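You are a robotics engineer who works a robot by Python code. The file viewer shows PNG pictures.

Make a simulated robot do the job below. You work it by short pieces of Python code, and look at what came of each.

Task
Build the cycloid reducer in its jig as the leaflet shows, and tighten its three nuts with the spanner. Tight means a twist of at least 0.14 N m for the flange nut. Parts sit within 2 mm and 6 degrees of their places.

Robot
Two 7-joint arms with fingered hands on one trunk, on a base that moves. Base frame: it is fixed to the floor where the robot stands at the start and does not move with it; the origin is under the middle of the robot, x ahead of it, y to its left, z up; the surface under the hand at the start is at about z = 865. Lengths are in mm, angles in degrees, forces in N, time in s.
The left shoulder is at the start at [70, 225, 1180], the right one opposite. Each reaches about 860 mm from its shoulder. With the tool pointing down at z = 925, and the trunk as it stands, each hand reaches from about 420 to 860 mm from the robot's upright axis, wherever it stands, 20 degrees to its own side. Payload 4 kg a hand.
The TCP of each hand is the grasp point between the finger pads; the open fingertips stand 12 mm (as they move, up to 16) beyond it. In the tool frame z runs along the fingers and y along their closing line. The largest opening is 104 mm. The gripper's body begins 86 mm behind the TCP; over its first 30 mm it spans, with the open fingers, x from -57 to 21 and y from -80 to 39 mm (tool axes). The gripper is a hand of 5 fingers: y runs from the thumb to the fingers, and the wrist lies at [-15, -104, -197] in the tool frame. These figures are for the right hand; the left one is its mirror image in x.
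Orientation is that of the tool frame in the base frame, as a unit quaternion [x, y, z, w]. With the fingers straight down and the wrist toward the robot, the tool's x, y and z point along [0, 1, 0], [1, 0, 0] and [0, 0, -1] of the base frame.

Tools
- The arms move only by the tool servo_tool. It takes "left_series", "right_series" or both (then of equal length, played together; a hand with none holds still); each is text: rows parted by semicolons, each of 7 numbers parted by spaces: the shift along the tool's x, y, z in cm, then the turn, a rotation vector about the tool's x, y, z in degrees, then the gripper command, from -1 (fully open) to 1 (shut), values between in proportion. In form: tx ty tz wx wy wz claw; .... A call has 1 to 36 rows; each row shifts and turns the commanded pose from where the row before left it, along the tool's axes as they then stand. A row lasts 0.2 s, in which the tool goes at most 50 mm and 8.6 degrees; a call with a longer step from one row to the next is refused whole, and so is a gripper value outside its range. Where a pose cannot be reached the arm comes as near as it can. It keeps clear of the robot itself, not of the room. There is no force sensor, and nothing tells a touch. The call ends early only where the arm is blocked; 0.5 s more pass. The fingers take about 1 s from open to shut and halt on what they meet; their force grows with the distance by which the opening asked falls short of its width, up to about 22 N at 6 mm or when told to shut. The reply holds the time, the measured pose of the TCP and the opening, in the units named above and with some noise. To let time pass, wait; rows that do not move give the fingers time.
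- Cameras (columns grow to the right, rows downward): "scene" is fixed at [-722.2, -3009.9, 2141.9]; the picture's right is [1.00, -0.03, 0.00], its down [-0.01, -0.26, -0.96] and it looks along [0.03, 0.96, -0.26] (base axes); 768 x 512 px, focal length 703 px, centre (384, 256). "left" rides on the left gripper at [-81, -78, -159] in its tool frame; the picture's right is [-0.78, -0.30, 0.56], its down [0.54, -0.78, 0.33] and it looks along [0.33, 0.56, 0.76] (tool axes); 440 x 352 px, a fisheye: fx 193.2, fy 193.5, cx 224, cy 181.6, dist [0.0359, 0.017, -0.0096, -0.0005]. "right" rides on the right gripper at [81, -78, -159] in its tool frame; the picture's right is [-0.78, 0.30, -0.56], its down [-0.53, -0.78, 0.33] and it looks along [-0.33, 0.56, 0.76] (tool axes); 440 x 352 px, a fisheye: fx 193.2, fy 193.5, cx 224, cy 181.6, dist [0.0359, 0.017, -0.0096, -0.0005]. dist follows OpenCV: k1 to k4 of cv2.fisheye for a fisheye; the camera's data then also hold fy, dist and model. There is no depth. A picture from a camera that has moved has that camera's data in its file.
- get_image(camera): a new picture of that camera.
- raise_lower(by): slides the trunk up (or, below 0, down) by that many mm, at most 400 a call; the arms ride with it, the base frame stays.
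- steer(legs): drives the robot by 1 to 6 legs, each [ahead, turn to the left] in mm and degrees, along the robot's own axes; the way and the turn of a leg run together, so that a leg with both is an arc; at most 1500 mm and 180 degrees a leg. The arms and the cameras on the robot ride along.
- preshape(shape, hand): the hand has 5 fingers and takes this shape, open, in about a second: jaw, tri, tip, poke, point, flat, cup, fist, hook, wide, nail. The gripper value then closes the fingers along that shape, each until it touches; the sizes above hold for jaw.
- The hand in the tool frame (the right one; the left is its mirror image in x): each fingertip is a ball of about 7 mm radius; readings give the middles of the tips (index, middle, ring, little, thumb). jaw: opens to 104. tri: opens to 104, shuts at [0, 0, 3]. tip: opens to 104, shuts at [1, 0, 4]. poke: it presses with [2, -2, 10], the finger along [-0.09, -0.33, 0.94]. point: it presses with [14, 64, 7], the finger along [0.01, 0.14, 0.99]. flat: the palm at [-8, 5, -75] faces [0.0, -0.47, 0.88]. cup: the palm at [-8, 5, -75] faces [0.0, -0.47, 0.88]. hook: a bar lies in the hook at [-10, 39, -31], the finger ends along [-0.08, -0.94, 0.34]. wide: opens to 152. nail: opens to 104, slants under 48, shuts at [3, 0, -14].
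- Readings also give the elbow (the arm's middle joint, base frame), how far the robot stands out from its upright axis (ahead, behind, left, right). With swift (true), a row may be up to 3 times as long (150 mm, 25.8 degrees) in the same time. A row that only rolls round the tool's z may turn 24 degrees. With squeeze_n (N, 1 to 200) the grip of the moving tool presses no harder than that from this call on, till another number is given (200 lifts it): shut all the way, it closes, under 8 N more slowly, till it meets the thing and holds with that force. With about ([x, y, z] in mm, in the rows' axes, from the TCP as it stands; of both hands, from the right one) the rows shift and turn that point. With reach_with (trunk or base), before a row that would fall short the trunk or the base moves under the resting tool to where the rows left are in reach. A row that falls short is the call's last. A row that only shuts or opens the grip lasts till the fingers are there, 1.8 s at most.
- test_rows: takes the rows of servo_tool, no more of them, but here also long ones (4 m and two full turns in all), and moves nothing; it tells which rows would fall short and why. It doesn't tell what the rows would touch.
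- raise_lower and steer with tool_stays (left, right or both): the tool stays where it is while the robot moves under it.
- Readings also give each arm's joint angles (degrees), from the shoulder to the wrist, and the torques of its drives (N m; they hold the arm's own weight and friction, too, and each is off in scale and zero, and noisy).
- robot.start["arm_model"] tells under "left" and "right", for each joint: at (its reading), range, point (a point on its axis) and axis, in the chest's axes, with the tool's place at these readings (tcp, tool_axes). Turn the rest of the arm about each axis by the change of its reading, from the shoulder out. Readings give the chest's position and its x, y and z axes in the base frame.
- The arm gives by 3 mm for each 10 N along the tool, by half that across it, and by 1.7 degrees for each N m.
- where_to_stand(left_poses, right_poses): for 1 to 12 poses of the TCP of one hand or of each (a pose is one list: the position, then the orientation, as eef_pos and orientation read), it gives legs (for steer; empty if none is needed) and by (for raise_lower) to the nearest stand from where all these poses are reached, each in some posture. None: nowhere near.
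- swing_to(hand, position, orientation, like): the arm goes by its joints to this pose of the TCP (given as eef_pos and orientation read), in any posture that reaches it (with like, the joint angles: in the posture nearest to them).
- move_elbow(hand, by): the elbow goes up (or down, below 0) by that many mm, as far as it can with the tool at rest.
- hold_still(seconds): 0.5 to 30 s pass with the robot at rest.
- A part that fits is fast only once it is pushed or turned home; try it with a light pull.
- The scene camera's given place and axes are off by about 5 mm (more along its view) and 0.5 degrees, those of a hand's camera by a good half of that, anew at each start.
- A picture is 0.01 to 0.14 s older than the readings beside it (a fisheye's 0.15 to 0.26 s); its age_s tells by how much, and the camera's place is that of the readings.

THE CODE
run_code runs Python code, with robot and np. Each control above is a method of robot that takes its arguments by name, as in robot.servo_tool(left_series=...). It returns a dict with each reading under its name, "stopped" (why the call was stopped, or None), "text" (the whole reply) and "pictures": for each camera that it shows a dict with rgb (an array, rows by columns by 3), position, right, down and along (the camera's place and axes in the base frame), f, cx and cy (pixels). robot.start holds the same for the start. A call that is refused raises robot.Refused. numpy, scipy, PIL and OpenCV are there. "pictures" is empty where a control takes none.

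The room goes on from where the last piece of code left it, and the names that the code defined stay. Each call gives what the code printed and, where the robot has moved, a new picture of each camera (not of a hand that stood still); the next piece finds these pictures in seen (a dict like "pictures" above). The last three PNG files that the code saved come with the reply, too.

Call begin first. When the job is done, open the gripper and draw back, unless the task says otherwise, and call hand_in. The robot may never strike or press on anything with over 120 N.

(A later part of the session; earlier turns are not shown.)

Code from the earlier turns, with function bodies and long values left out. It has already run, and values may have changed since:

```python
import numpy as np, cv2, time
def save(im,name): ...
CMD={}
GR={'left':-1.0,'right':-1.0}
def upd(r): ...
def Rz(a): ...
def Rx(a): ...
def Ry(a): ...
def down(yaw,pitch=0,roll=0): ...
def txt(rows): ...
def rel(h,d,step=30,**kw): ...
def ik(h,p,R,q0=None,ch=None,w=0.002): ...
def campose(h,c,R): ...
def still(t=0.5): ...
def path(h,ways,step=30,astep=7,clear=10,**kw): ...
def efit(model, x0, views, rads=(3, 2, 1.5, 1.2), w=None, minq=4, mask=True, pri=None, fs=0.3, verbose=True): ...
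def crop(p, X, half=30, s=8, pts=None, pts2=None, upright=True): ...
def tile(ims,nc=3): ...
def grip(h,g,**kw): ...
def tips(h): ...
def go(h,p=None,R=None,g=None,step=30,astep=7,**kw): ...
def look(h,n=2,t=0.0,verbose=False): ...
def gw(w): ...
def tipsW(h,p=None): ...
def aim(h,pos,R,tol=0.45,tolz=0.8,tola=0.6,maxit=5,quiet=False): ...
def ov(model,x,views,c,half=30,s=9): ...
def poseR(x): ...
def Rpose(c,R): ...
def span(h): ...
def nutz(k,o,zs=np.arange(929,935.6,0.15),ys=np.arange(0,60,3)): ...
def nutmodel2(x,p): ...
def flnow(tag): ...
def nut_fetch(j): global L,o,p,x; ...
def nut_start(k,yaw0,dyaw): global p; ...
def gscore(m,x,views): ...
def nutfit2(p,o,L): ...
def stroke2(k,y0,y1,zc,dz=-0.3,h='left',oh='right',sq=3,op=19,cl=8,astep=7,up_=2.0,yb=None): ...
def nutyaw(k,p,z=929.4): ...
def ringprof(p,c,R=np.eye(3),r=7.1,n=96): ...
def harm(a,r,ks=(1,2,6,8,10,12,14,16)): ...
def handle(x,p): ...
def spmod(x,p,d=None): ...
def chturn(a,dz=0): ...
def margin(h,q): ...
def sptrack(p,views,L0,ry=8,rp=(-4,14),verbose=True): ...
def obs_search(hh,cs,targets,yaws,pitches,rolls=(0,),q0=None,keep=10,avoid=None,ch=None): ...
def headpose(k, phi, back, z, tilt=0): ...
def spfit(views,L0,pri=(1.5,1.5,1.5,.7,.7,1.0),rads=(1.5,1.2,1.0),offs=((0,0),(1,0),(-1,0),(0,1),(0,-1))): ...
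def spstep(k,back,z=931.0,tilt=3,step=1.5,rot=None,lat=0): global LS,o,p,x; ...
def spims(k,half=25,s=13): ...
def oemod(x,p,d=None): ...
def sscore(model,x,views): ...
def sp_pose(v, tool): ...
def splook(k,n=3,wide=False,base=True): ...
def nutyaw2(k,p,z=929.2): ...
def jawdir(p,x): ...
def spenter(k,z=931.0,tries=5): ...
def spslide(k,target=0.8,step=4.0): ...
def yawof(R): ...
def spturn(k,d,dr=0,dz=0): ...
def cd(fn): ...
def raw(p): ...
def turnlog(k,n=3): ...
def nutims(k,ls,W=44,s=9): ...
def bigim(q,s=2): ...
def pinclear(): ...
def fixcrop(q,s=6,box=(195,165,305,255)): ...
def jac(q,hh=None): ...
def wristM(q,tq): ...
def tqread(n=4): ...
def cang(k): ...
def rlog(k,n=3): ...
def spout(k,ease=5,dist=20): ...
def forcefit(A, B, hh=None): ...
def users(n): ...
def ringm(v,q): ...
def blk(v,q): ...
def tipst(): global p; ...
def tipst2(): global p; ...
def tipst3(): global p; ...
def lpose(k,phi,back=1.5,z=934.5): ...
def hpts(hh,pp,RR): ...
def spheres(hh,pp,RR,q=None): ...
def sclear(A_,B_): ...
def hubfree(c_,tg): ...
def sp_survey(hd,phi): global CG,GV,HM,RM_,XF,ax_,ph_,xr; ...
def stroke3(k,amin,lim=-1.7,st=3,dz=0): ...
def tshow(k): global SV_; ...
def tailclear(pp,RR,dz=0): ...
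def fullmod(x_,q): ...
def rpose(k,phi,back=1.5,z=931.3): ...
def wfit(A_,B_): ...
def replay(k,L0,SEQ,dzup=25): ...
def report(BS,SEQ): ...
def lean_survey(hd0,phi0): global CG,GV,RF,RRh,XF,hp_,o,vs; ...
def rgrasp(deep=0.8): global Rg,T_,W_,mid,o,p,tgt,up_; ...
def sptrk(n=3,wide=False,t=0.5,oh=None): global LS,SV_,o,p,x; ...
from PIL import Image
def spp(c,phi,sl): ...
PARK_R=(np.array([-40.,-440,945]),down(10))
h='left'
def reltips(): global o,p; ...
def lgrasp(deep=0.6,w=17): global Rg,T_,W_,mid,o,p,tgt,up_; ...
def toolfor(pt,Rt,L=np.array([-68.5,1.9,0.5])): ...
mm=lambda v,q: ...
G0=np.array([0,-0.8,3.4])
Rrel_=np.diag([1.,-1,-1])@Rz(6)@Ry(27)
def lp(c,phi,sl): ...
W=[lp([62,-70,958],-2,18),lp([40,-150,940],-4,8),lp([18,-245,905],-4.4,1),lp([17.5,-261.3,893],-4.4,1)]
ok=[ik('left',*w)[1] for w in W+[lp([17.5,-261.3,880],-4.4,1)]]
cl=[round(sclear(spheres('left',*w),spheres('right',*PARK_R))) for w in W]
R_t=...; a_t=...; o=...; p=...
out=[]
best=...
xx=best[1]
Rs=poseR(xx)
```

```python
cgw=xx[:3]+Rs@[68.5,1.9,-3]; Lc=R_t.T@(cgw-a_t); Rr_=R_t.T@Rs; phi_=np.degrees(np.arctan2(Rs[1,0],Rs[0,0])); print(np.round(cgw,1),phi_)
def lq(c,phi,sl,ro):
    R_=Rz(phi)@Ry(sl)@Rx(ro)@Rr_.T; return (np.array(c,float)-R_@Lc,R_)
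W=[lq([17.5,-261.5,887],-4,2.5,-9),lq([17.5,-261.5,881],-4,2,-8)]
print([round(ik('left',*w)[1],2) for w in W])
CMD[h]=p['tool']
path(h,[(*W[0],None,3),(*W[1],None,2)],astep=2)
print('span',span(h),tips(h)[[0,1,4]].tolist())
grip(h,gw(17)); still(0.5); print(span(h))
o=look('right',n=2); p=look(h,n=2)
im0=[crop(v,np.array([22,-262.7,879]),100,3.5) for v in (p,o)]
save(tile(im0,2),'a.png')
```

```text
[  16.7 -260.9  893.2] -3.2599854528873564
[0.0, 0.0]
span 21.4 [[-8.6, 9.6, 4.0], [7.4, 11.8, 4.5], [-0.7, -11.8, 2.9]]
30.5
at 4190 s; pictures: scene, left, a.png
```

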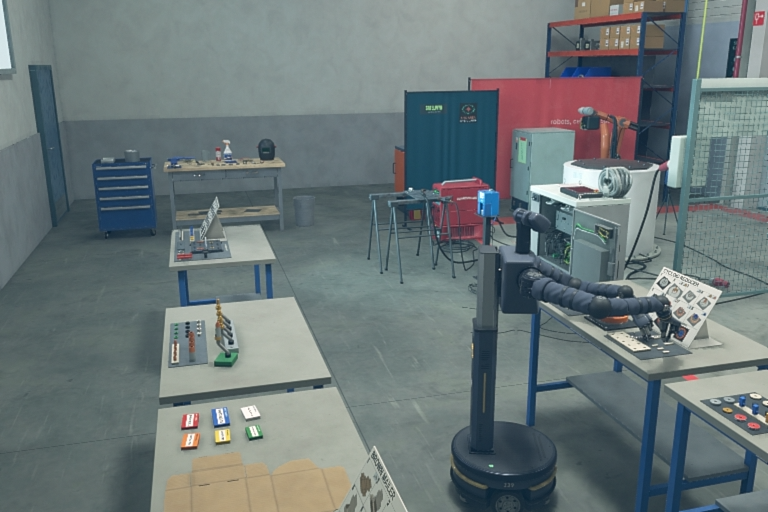

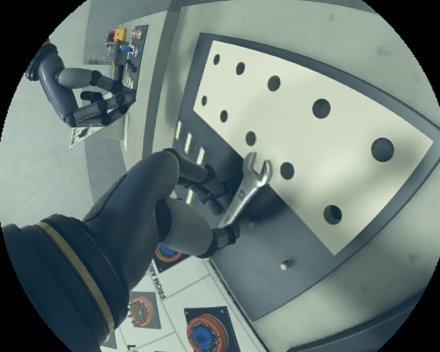

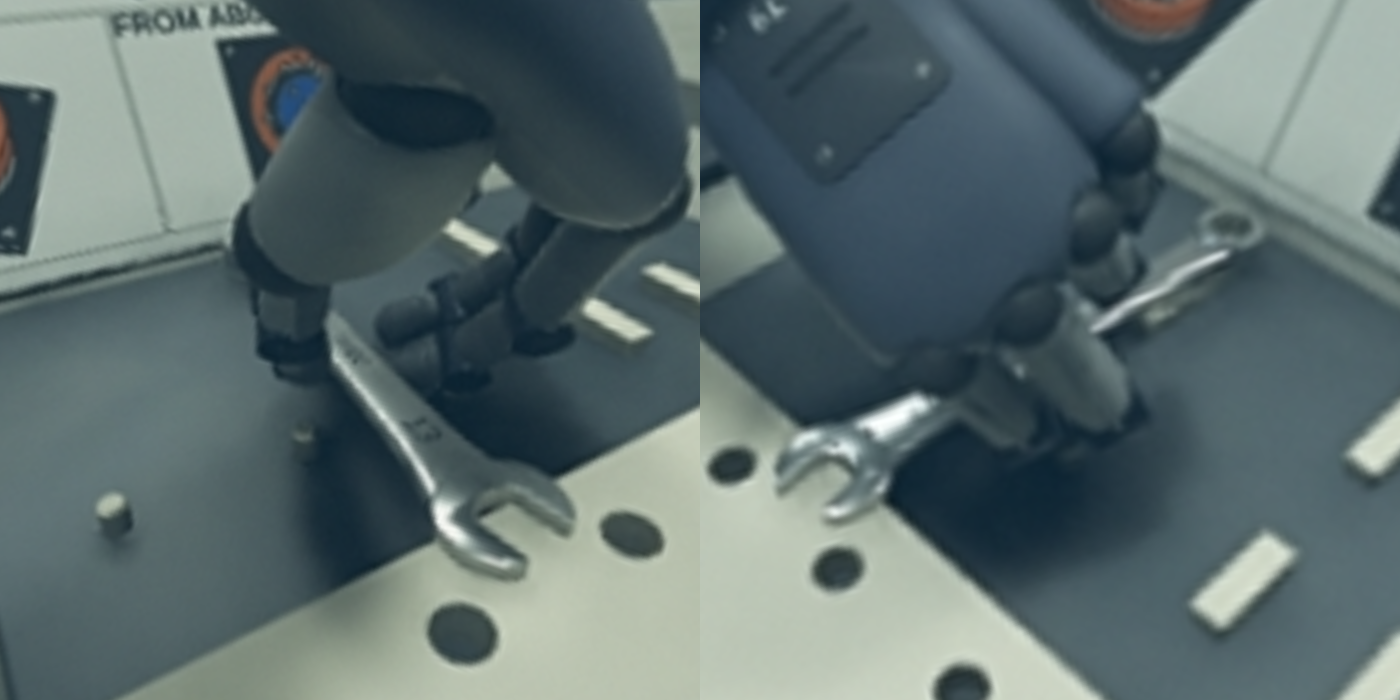

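```python
print(np.round(tipsW(h,p)[[0,1,4]],1).tolist())
path(h,[(CMD[h][0]+[0,-0.7,20],None,None,4),(CMD[h][0]+[0,0,45],None,None,12)])
PL=[look(h,n=3,t=0.5)]
path(h,[(np.array([17.7,-261.6,950]),down(-93.8))],step=15); PL.append(look(h,n=3,t=0.5)); PB=[look('right',n=3)]
path('right',[campose('right',[-60,-330,1090],down(0))],step=20); PB.append(look('right',n=3,t=0.5))
vs=PL+PB; best=None
for dy in (-3,0,3):
  for dph in (-2,0,2):
    xx=efit(fullmod,np.array([-51,-258.5+dy,883.3,0,0.6,-4+dph]),vs,rads=(2,1.5,1.0),mask=False,pri=(3,3,1,1,1,2),minq=3,verbose=False); s_=sscore(fullmod,xx,vs)
    if best is None or s_>best[0]: best=(s_,xx)
XF=best[1]; RF=poseR(XF); CG=XF[:3]+RF@[68.5,1.9,-3]
print(np.round(XF,1),round(best[0],1),'CG',np.round(CG,1),'ring',np.round(XF[:3]+RF@[150,1.9,1.4],1),'roll %.1f slope %.1f'%(np.degrees(np.arcsin(RF[2,1])),np.degrees(np.arcsin(-RF[2,0]))))
save(tile(ov(fullmod,XF,vs,XF[:3]+RF@[15,0,0],35,6)+ov(fullmod,XF,vs,XF[:3]+RF@[130,0,0],35,6),4),'a.png')
```

```text
[[8.6, -274.8, 875.0], [20.7, -278.5, 883.6], [18.9, -247.0, 885.1]]
[ -51.3 -255.8  883.3   -0.2    0.2   -5.1] 15.1 CG [  17. -260.  880.] ring [  98.2 -267.2  884.1] roll -0.2 slope 0.2
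at 4202 s; pictures: scene, right, left, a.png
```

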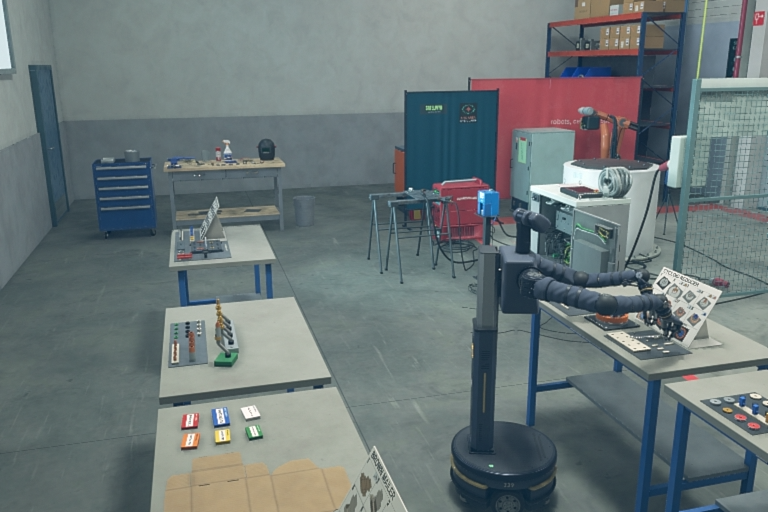

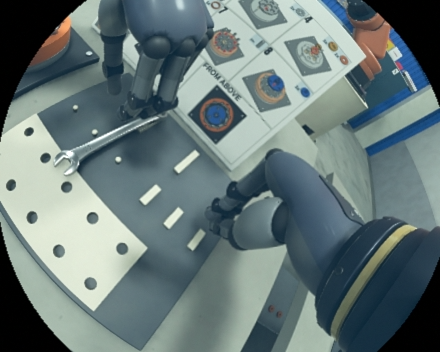

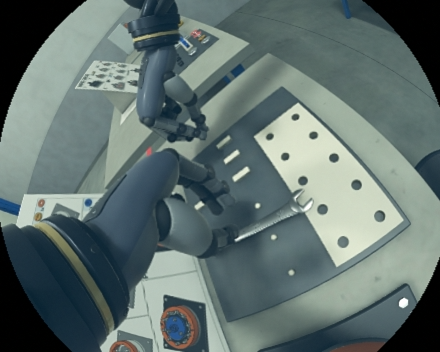

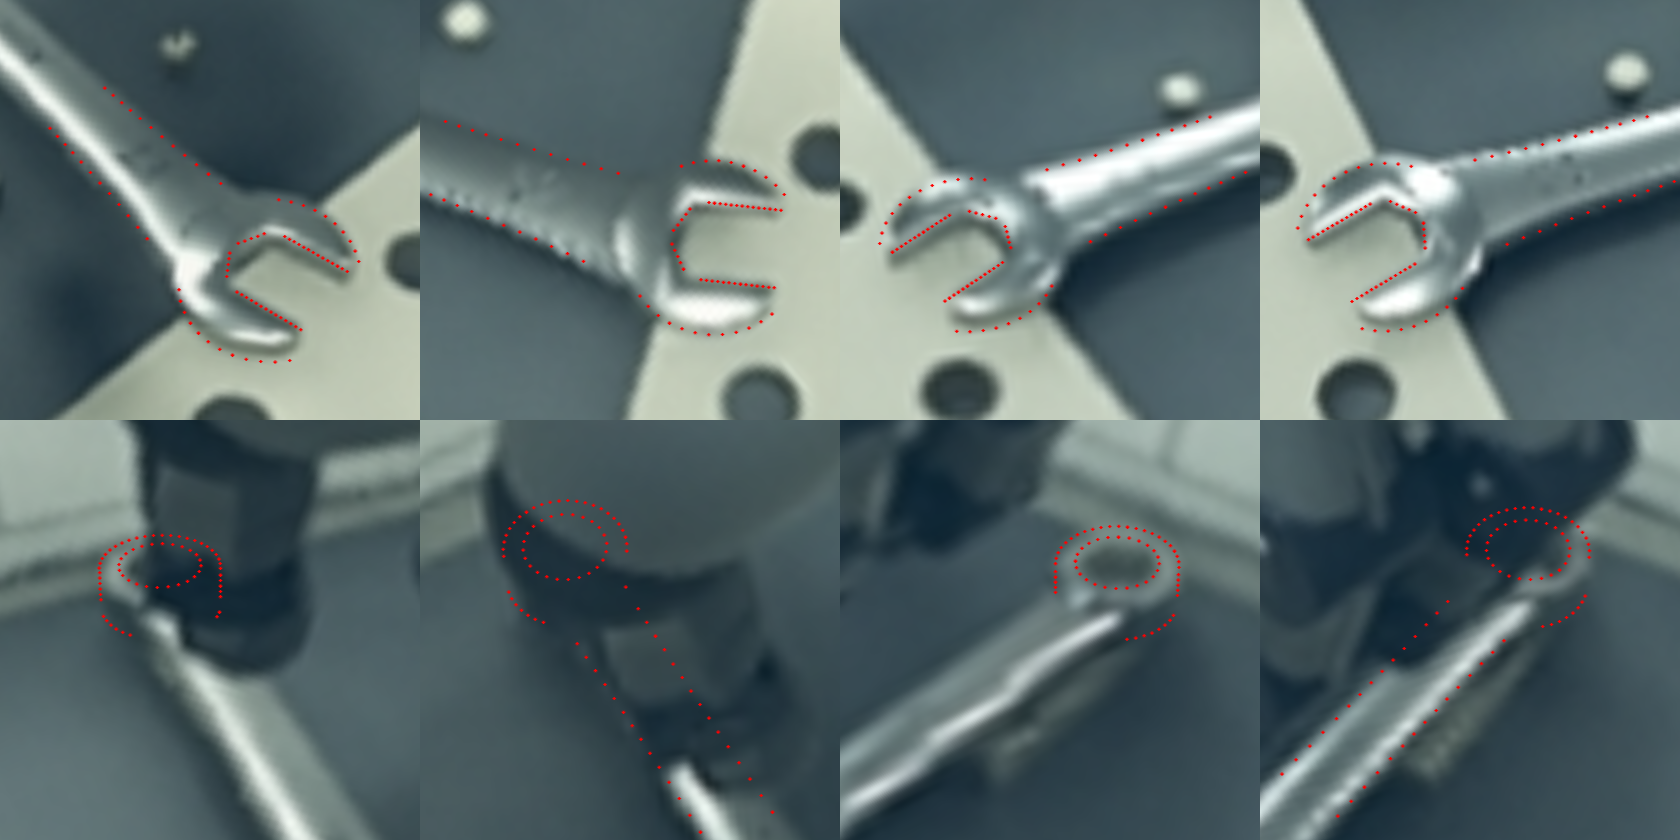

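```python
path('right',[PARK_R],step=20)
RF=Rz(-5.0)@Ry(0.5); CG=np.array([16.6,-260.0,879.6]); RLh=np.c_[RF[:,0],-RF[:,1],-RF[:,2]]
Rg=RLh@Rx(-2.8); print(np.round(Rg,3))
TN=np.array([[-8.6,11.9,3.9],[8.8,12.0,4.1],[0,-12.5,2.7]])
mid=np.array([0,-0.3,3.35]); tgt=CG-[0,0,0.7]-Rg@mid; up_=np.array([0,0,1.])
grip(h,gw(17),squeeze_n=6)
path(h,[(tgt+up_*22,Rg,None,10)],step=15,astep=5)
aim(h,tgt+up_*22,Rg,tol=0.6,tolz=0.8,tola=0.5,maxit=4)
p=look(h,n=2,t=0.5); CMD[h]=p['tool']; go(h,tgt+up_*4,Rg,step=3)
def nomtips():
    global p
    p=look(h,n=3,t=0.5); a_,R_=p['tool']; W_=(a_+TN@R_.T-CG)@RF; print('closed tips would be',np.round(W_,2).tolist()); return W_
W_=nomtips()
for i in range(6):
    e_=np.array([W_[:,0].mean(),(W_[:2,1].mean()+W_[2,1])/2,(W_[:2,2].mean()+W_[2,2])/2+0.7])
    if abs(e_[2])<0.25 and abs(e_[1])<0.8 and abs(e_[0])<1.0: break
    rel(h,-RF@e_*(1 if i==0 else 0.7),step=1.5); W_=nomtips()
print(tips(h)[[0,1,4]].tolist())
```

```text
[[ 0.996 -0.087 -0.013]
 [-0.087 -0.995 -0.048]
 [-0.009  0.049 -0.999]]
aim left 4 [-0.39 -0.72 -0.45] [ 0.34 -0.17  0.18]
closed tips would be [[-8.34, -10.39, 3.73], [9.06, -10.45, 3.56], [0.19, 14.06, 3.7]]
closed tips would be [[-8.84, -13.23, -0.62], [8.56, -13.29, -0.79], [-0.32, 11.22, -0.63]]
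closed tips would be [[-8.6, -12.3, -0.96], [8.8, -12.34, -1.13], [-0.09, 12.16, -0.98]]
closed tips would be [[-9.34, -12.28, -1.14], [8.06, -12.33, -1.32], [-0.82, 12.18, -1.16]]
closed tips would be [[-8.82, -11.41, -0.51], [8.58, -11.47, -0.69], [-0.3, 13.04, -0.54]]
closed tips would be [[-8.42, -11.91, -0.84], [8.98, -11.97, -1.02], [0.11, 12.54, -0.88]]
[[-9.3, 16.1, 4.2], [7.8, 15.0, 3.4], [-0.3, -16.0, 3.4]]
at 4228 s; pictures: scene, right, left
```

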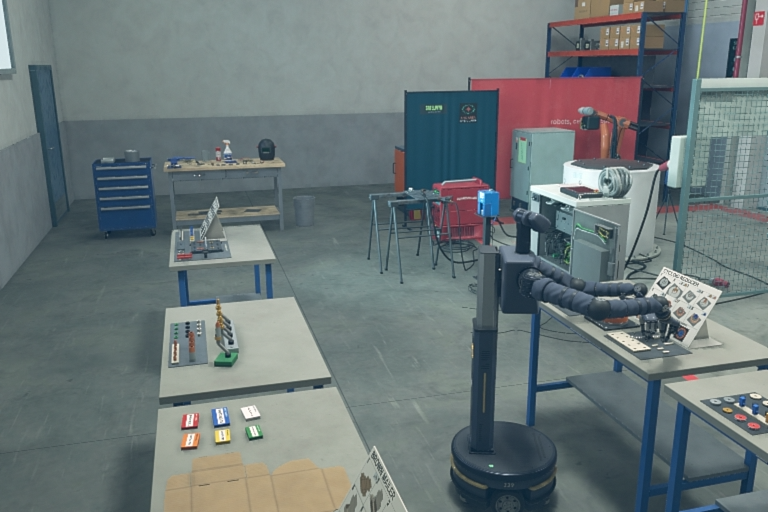

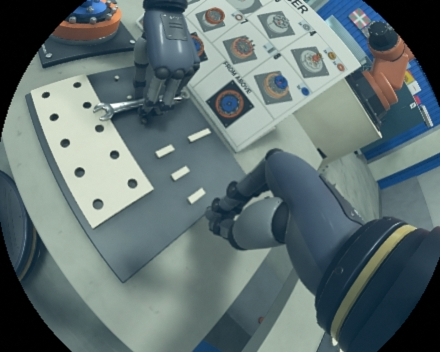

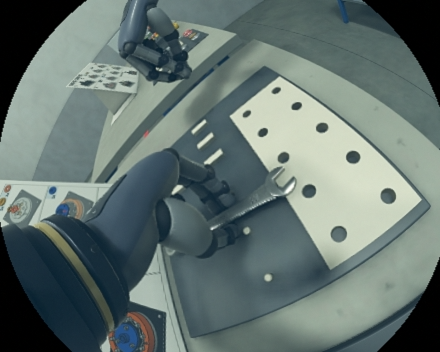

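```python
p0_=p
grip(h,1,squeeze_n=6); s_=span(h); print('span',s_,tips(h)[[0,1,4]].tolist())
seq=[p0_]
if s_>22.5:
    seq.append(look(h,n=1,t=0.5))
    path(h,[(CMD[h][0]+[0,0,7],None,None,3)]); seq.append(look(h,n=1,t=0.5)); print('span',span(h),tips(h)[[0,1,4]].tolist())
    still(3); seq.append(look(h,n=1)); print('span',span(h),tips(h)[[0,1,4]].tolist())
ims=[Image.fromarray(v['rgb'].astype('uint8')).crop((200,150,310,250)).resize((660,600),Image.BICUBIC) for v in seq]
Wd=Image.new('RGB',(1320,1200))
for i,im in enumerate(ims): Wd.paste(im,(660*(i%2),600*(i//2)))
Wd.save('a.png')
```

```text
span 25.700000000000003 [[-8.5, 11.9, 4.1], [8.0, 11.2, 4.6], [-0.2, -13.8, 2.4]]
span 13.9 [[-7.4, 7.9, 2.9], [9.2, 6.2, 3.0], [-0.4, -6.0, 2.2]]
span 12.1 [[-7.8, 7.5, 3.6], [7.6, 5.9, 3.4], [-0.4, -4.6, 2.5]]
at 4238 s; pictures: scene, left, a.png
```

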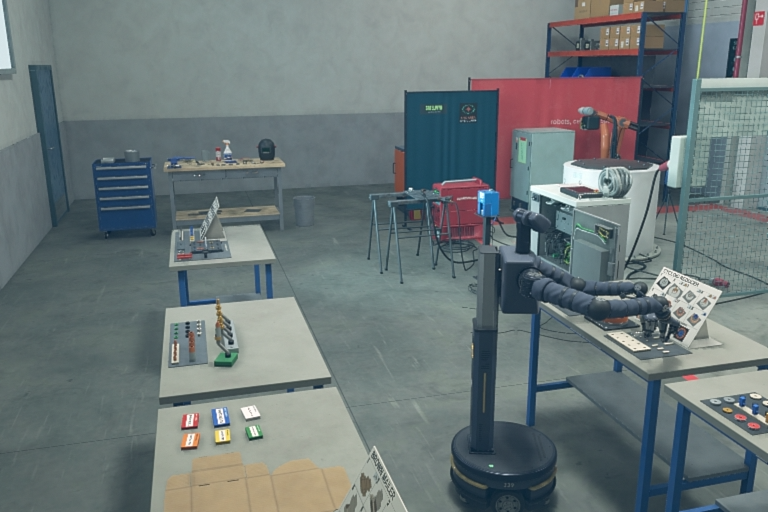

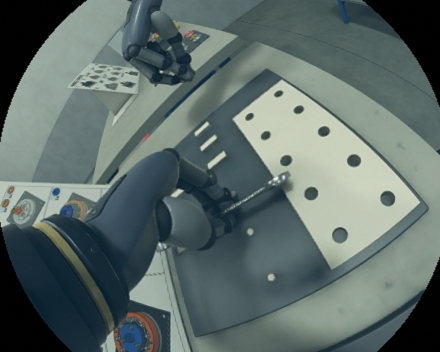

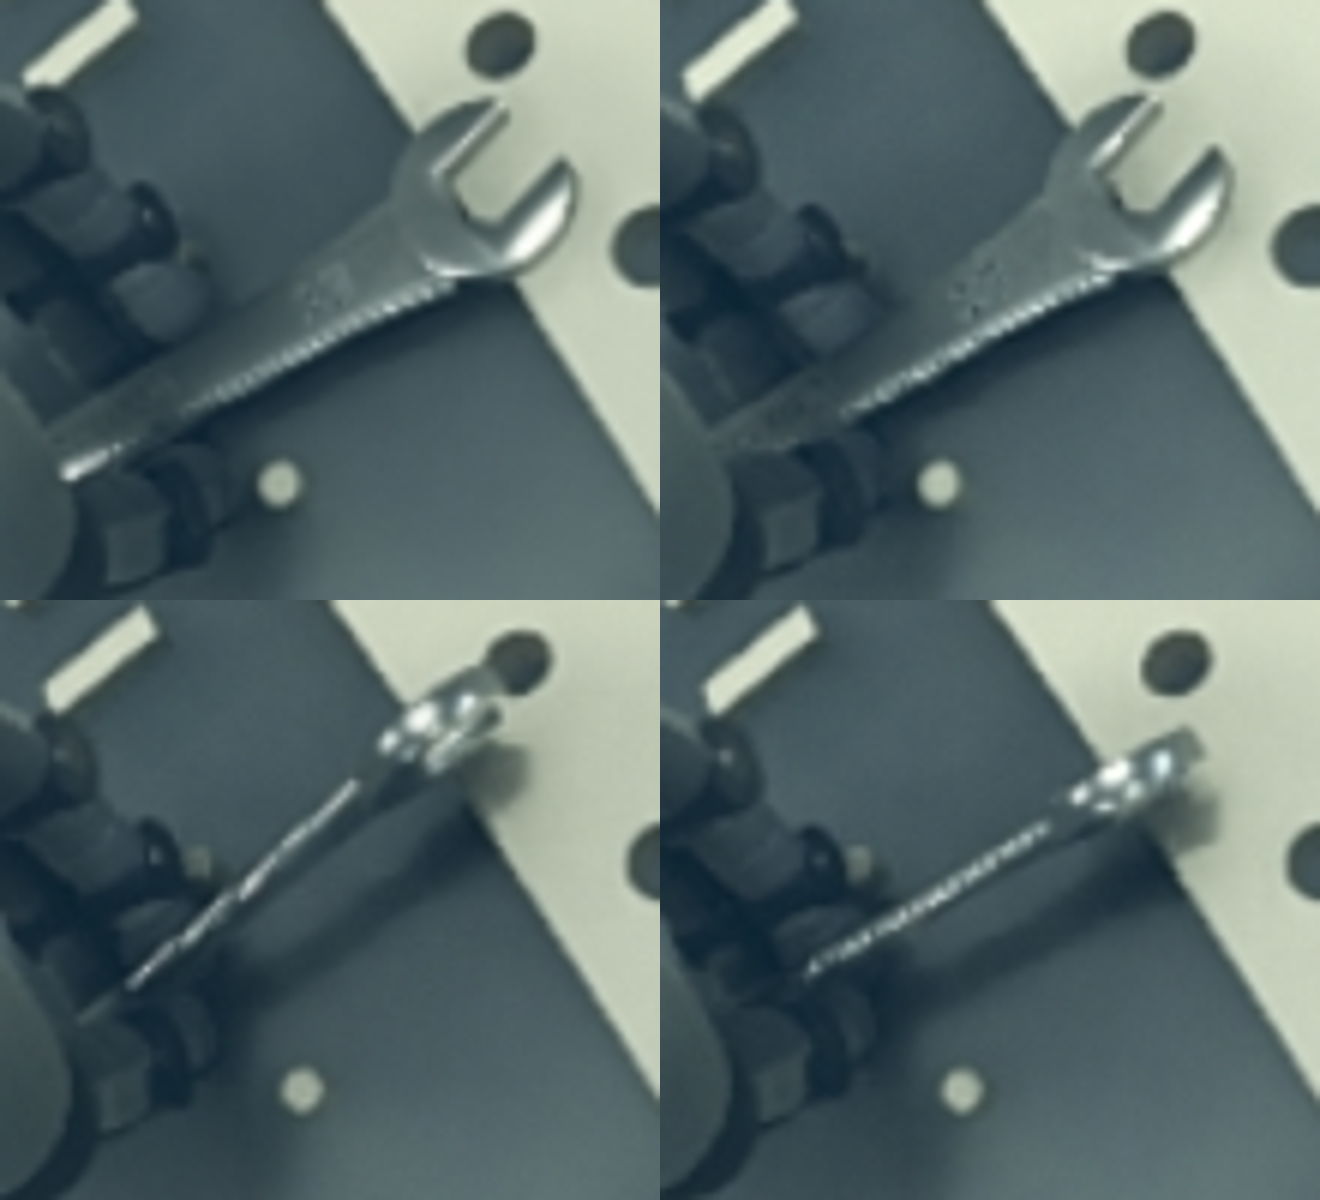

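```python
p=look(h,n=3); o=look('right',n=3); a_t,R_t=p['tool']; print(np.round(a_t,1))
out=[]
for ro in np.arange(-120,121,15.):
  for sl in (-3,0,3,6,9):
    for ph in (-11,-8,-5,-2,1):
      for dz in (-2,1):
        Rs=Rz(ph)@Ry(sl)@Rx(ro); hd=a_t+R_t@[0,1,3]+[0,0,dz]-Rs@[68.5,1.9,-3]
        xx=Rpose(hd,Rs); out.append((sscore(fullmod,xx,[p,o]),ro,sl,ph,dz,xx))
out.sort(key=lambda t:-t[0])
for t_ in out[:8]: print(np.round(t_[:5],1))
xx=out[0][5]; Rs=poseR(xx)
save(tile([crop(v,np.array([-30,-257,888.]),50,7) for v in (p,o)]+[crop(o,np.array([80,-266,884.]),50,7)]+ov(fullmod,xx,[p,o],np.array([-30,-257,888.]),50,7)+ov(fullmod,xx,[o],np.array([80,-266,884.]),50,7),3),'a.png')
```

```text
[  17.4 -260.3  888.5]
[  5.9 -90.   -3.   -8.    1. ]
[ 5.8 75.   0.   1.   1. ]
[ 5.7 90.  -3.   1.   1. ]
[  5.6 -75.   -3.   -8.    1. ]
[ 5.6 75.   6.  -2.  -2. ]
[  5.6 105.   -3.   -2.   -2. ]
[ 5.6 45.  -3.  -2.   1. ]
[  5.5 -60.   -3.   -8.   -2. ]
at 4241 s; pictures: none, as the robot has not moved
```

```python
Rs=Rz(-2)@Ry(1)@Rx(70); xx=Rpose(a_t+R_t@[0,1,3]-Rs@[68.5,1.9,-3],Rs)
save(tile([crop(v,np.array([-30,-257,888.]),50,6) for v in (p,o)]+[crop(o,np.array([80,-266,884.]),50,6)]+ov(fullmod,xx,[p,o],np.array([-30,-257,888.]),50,6)+ov(fullmod,xx,[o],np.array([80,-266,884.]),50,6),3),'c.png')
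print(span(h),tips(h)[[0,1,4]].tolist())
```

```text
12.1 [[-7.8, 7.5, 3.6], [7.6, 5.9, 3.4], [-0.4, -4.6, 2.5]]
at 4241 s; pictures: c.png
```

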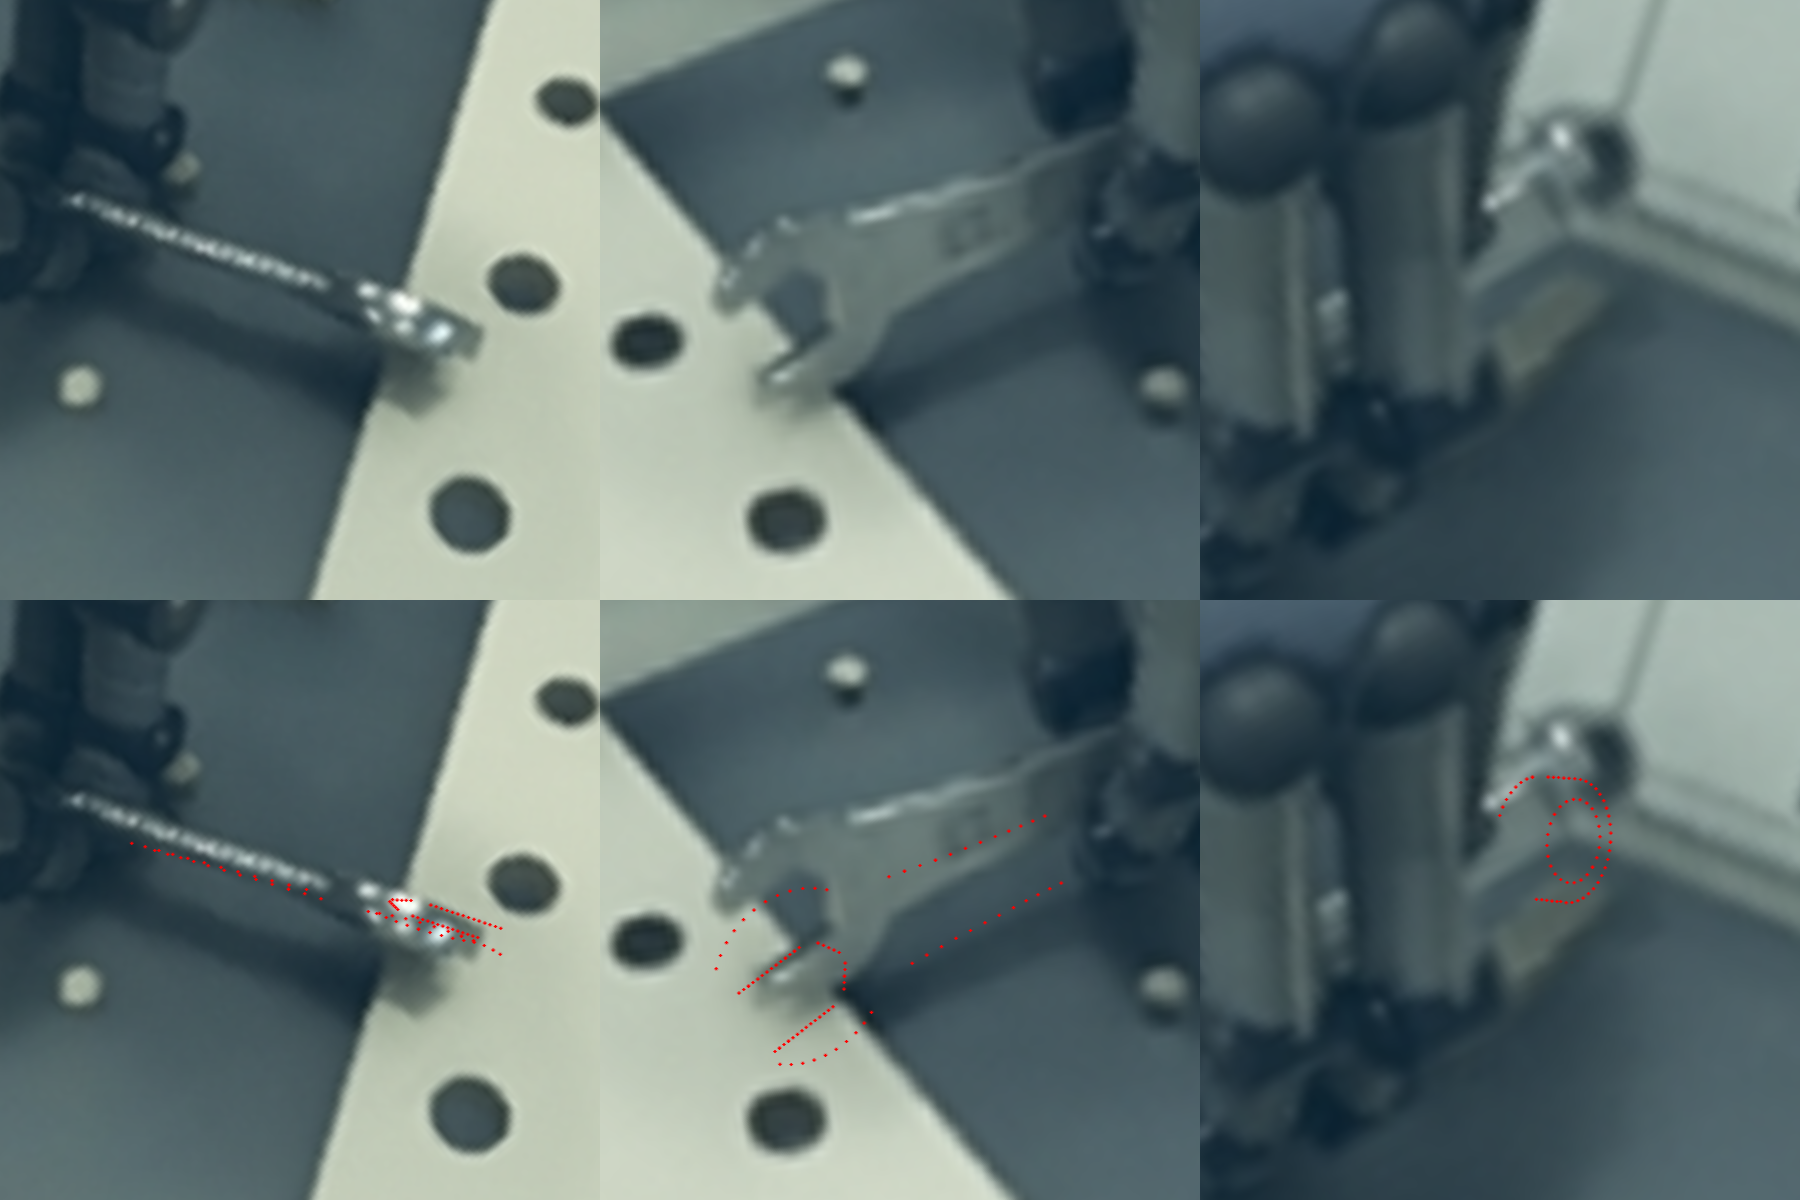

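```python
CMD[h]=p['tool']
path(h,[(CMD[h][0]+[2,-2.5,-6.5],None,None,2)])
g1=gw(17); print(g1,GR[h])
rows=[[0,0,0,0,0,0,g] for g in np.linspace(1,g1,8)[1:]]
upd(robot.servo_tool(left_series=txt(rows))); GR[h]=g1; still(0.8); print(span(h),tips(h)[[0,1,4]].tolist())
p=look(h,n=2); o=look('right',n=2)
save(tile([crop(v,np.array([22,-262.7,879]),100,3.5) for v in (p,o)],2),'a.png')
```

```text
0.6730769230769231 1
32.5 [[-7.6, 15.6, 3.9], [7.8, 15.0, 5.1], [0.1, -16.9, 3.5]]
at 4248 s; pictures: scene, left, a.png
```

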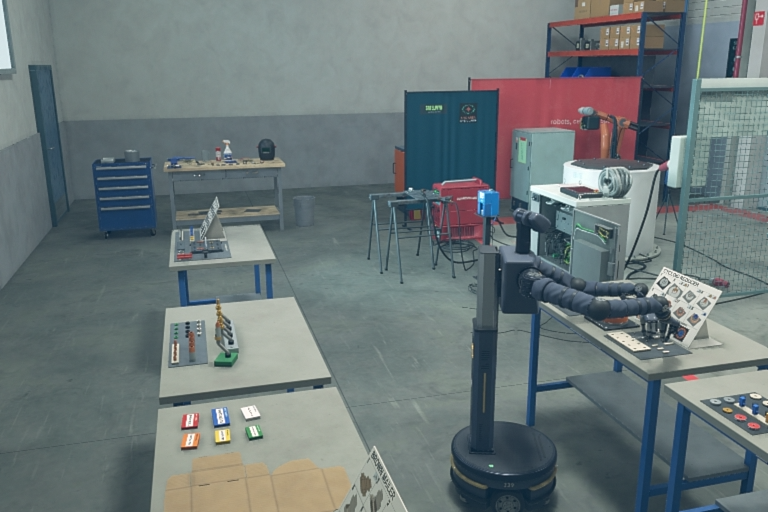

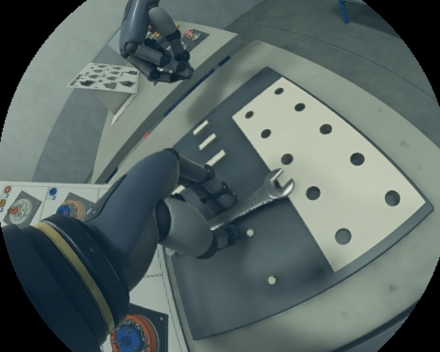

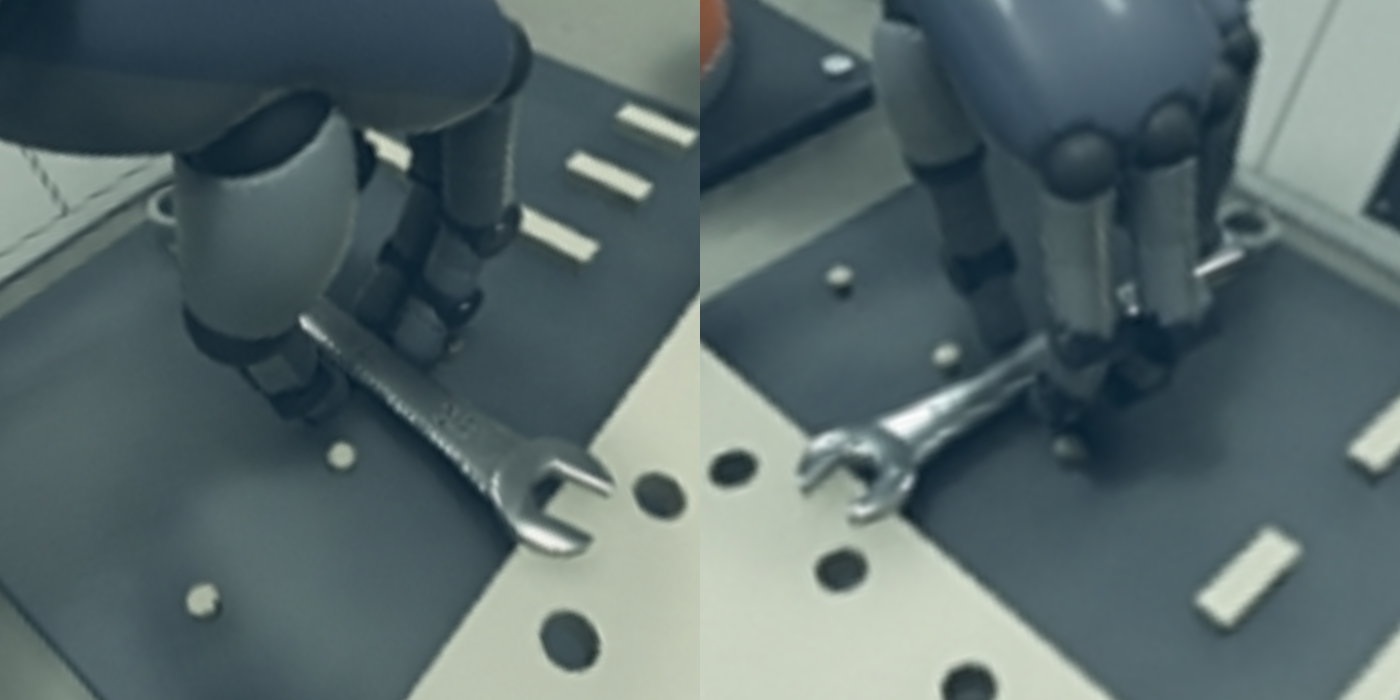

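```python
PL=[p]; PB=[o]
path(h,[(CMD[h][0]+[0,0,18],None,None,4),(np.array([0,-215,965.]),down(-93.8),None,15)]); PL.append(look(h,n=3,t=0.5)); PB.append(look('right',n=3))
path('right',[campose('right',[-40,-340,1080],down(0))],step=20); PB.append(look('right',n=3,t=0.5))
path('right',[PARK_R],step=20)
path(h,[(np.array([45,-215,950.]),down(-93.8),None,15)]); PL.append(look(h,n=3,t=0.5))
vs=PL[1:]+PB[1:]; best=None
for dx in (-2,1):
 for dy in (-3,0,3):
  for dph in (-2,0,2):
    xx=efit(fullmod,np.array([-48+dx,-258.5+dy,883.5,0,0.6,-3+dph]),vs,rads=(2,1.5,1.0),mask=False,pri=(3,3,1,1,1,2),minq=3,verbose=False); s_=sscore(fullmod,xx,vs)
    if best is None or s_>best[0]: best=(s_,xx)
XF=best[1]; RF=poseR(XF); CG=XF[:3]+RF@[68.5,1.9,-3]
print(np.round(XF,1),round(best[0],1),'CG',np.round(CG,1),'ring',np.round(XF[:3]+RF@[150,1.9,1.4],1),'roll %.1f slope %.1f'%(np.degrees(np.arcsin(RF[2,1])),np.degrees(np.arcsin(-RF[2,0]))))
save(tile(ov(fullmod,XF,vs,XF[:3]+RF@[15,0,0],35,6)+ov(fullmod,XF,vs,XF[:3]+RF@[130,0,0],35,6),4),'a.png')
```

```text
[ -47.  -259.1  882.7   -0.2    0.2   -5.3] 17.3 CG [  21.3 -263.5  879.5] ring [ 102.5 -271.   883.7] roll -0.2 slope 0.2
at 4262 s; pictures: scene, left, a.png
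```

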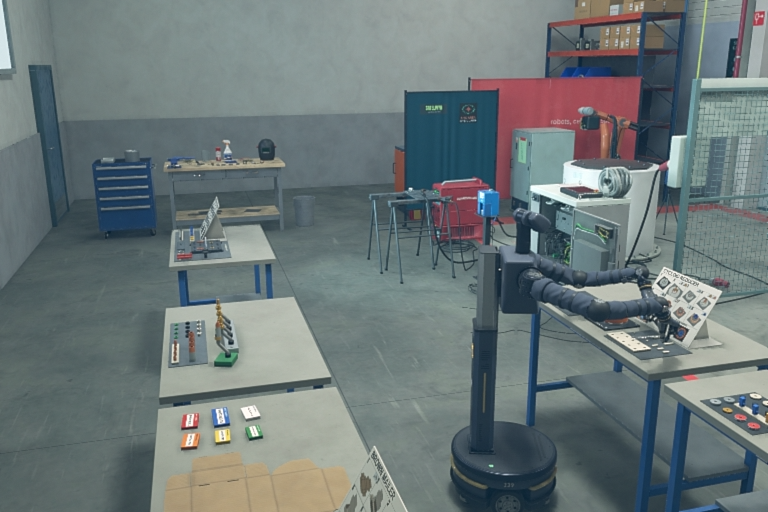

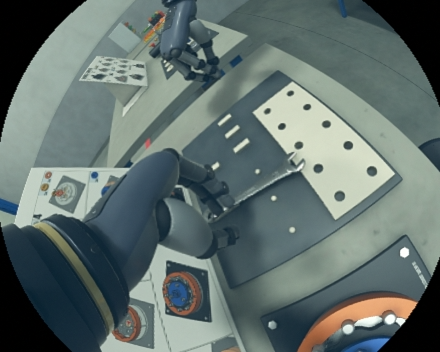

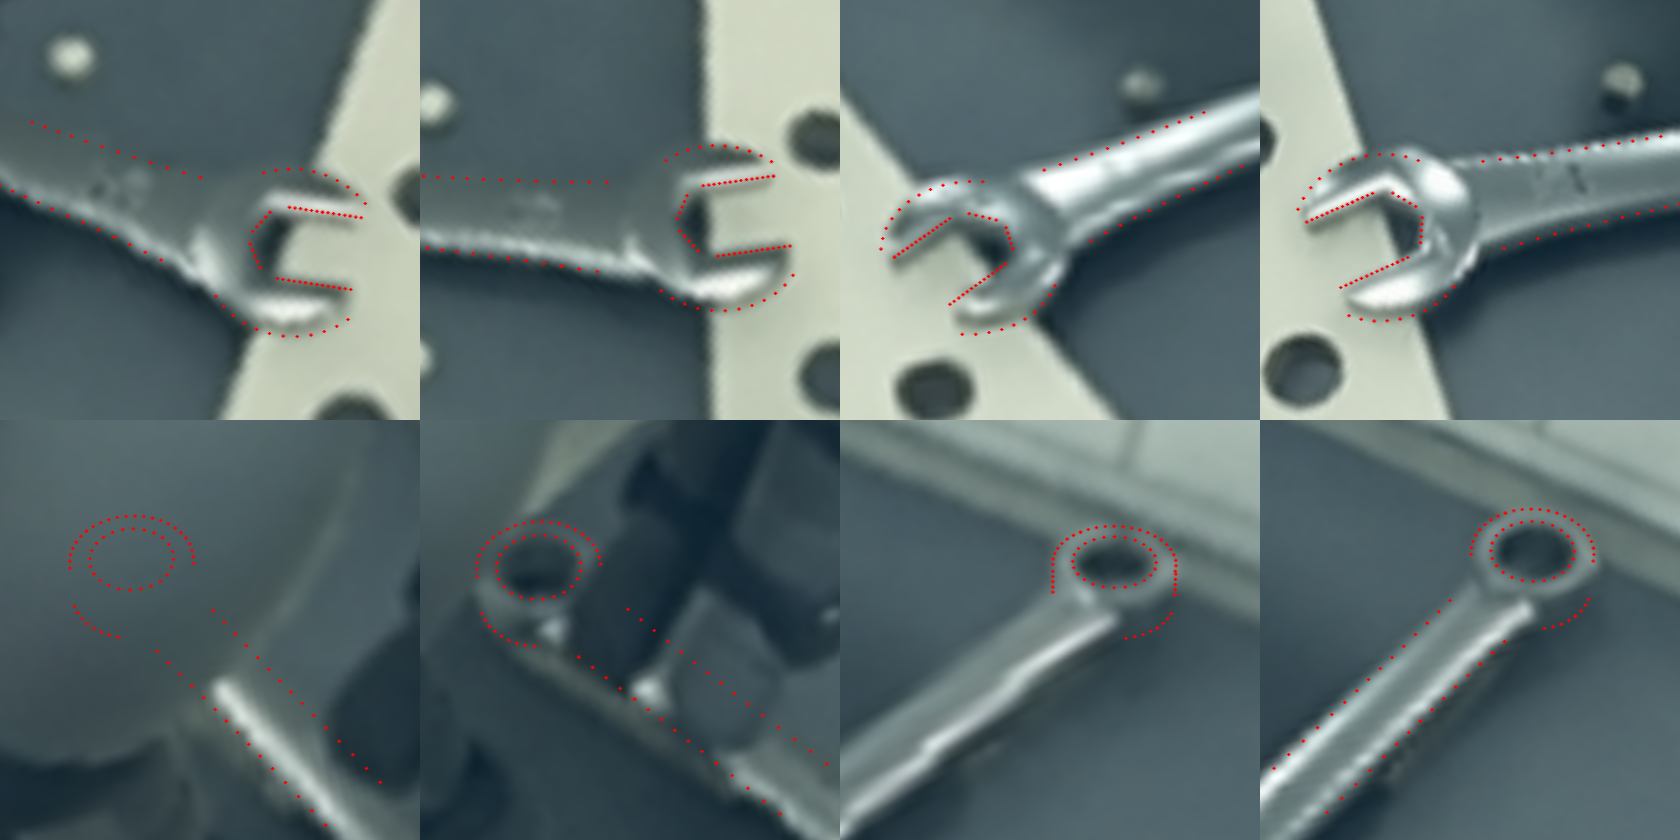

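```python
RF=Rz(-5.3)@Ry(0.3); CG=np.array([20.9,-263.5,879.8]); RLh=np.c_[RF[:,0],-RF[:,1],-RF[:,2]]
def lg2(deep):
    global Rg,tgt,p,W_
    Rg=RLh@Rx(-2.5); mid=np.array([0,-0.3,3.35]); tgt=CG-[0,0,deep]-Rg@mid; up_=np.array([0,0,1.])
    path(h,[(tgt+up_*22,Rg,None,10)],step=15,astep=5)
    aim(h,tgt+up_*22,Rg,tol=0.7,tolz=0.8,tola=0.5,maxit=4)
    p=look(h,n=2,t=0.5); CMD[h]=p['tool']; go(h,tgt+up_*4,Rg,step=3)
    W_=nomtips()
    for i in range(7):
        e_=np.array([W_[:,0].mean(),(W_[:2,1].mean()+W_[2,1])/2,(W_[:2,2].mean()+W_[2,2])/2+deep])
        if abs(e_[2])<0.2 and abs(e_[1])<0.8 and abs(e_[0])<1.0: break
        rel(h,-RF@e_*(1 if i==0 else 0.7),step=1.5); W_=nomtips()
    print(tips(h)[[0,1,4]].tolist())
lg2(0.15)
```

```text
aim left 1 [ 0.01 -0.31 -0.34] [ 0.23  0.09 -0.15]
closed tips would be [[-9.11, -11.03, 4.61], [8.29, -11.18, 4.36], [-0.44, 13.38, 4.63]]
closed tips would be [[-8.11, -11.99, 0.29], [9.29, -12.13, 0.05], [0.53, 12.42, 0.34]]
closed tips would be [[-8.13, -11.92, 0.27], [9.27, -12.06, 0.03], [0.51, 12.49, 0.31]]
closed tips would be [[-8.93, -12.2, -0.2], [8.47, -12.34, -0.44], [-0.28, 12.22, -0.17]]
[[-7.6, 15.6, 3.9], [7.8, 15.0, 5.1], [0.1, -16.9, 3.5]]
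at 4279 s; pictures: scene, left
```

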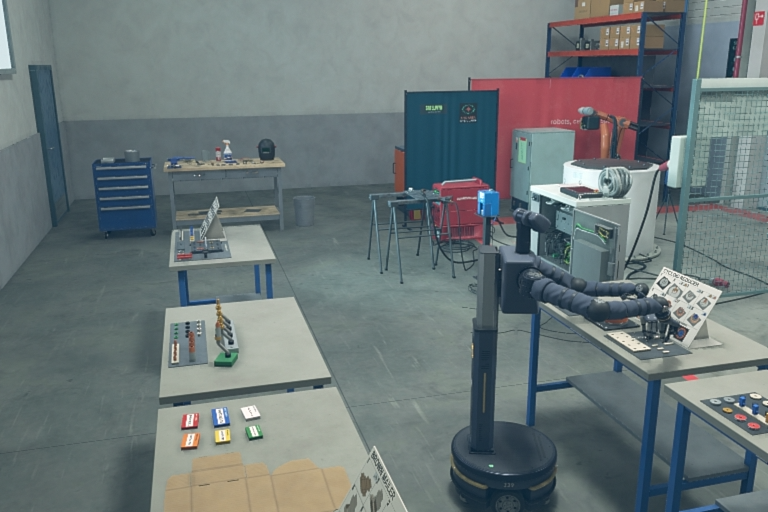

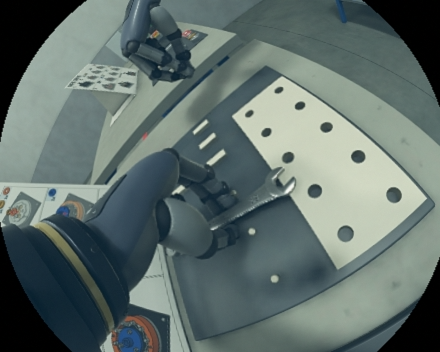

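```python
def trial():
    global seq
    seq=[p]
    grip(h,1,squeeze_n=5.5); s_=span(h); print('span',s_,tips(h)[[0,1,4]].tolist())
    if s_>22.5:
        path(h,[(CMD[h][0]+[0,0,6],None,None,3)]); seq.append(look(h,n=1,t=0.5)); print('span',span(h),tips(h)[[0,1,4]].tolist())
        for i in range(2):
            if span(h)>22.5: still(2.5); seq.append(look(h,n=1)); print('span',span(h),tips(h)[[0,1,4]].tolist())
    ims=[Image.fromarray(v['rgb'].astype('uint8')).crop((200,150,310,250)).resize((660,600),Image.BICUBIC) for v in seq]
    Wd=Image.new('RGB',(1320,1200))
    for i,im in enumerate(ims): Wd.paste(im,(660*(i%2),600*(i//2)))
    Wd.save('a.png')
trial()
```

```text
span 26.0 [[-8.2, 12.4, 4.4], [9.5, 12.1, 4.5], [0.5, -13.6, 2.8]]
span 26.299999999999997 [[-8.7, 12.7, 4.7], [9.5, 12.1, 4.5], [0.5, -13.6, 2.8]]
span 24.799999999999997 [[-8.8, 11.7, 3.3], [9.5, 12.1, 4.5], [1.2, -13.1, 3.8]]
span 24.2 [[-8.0, 11.5, 4.1], [8.8, 11.5, 3.9], [-0.3, -12.7, 2.5]]
at 4290 s; pictures: scene, left, a.png
```

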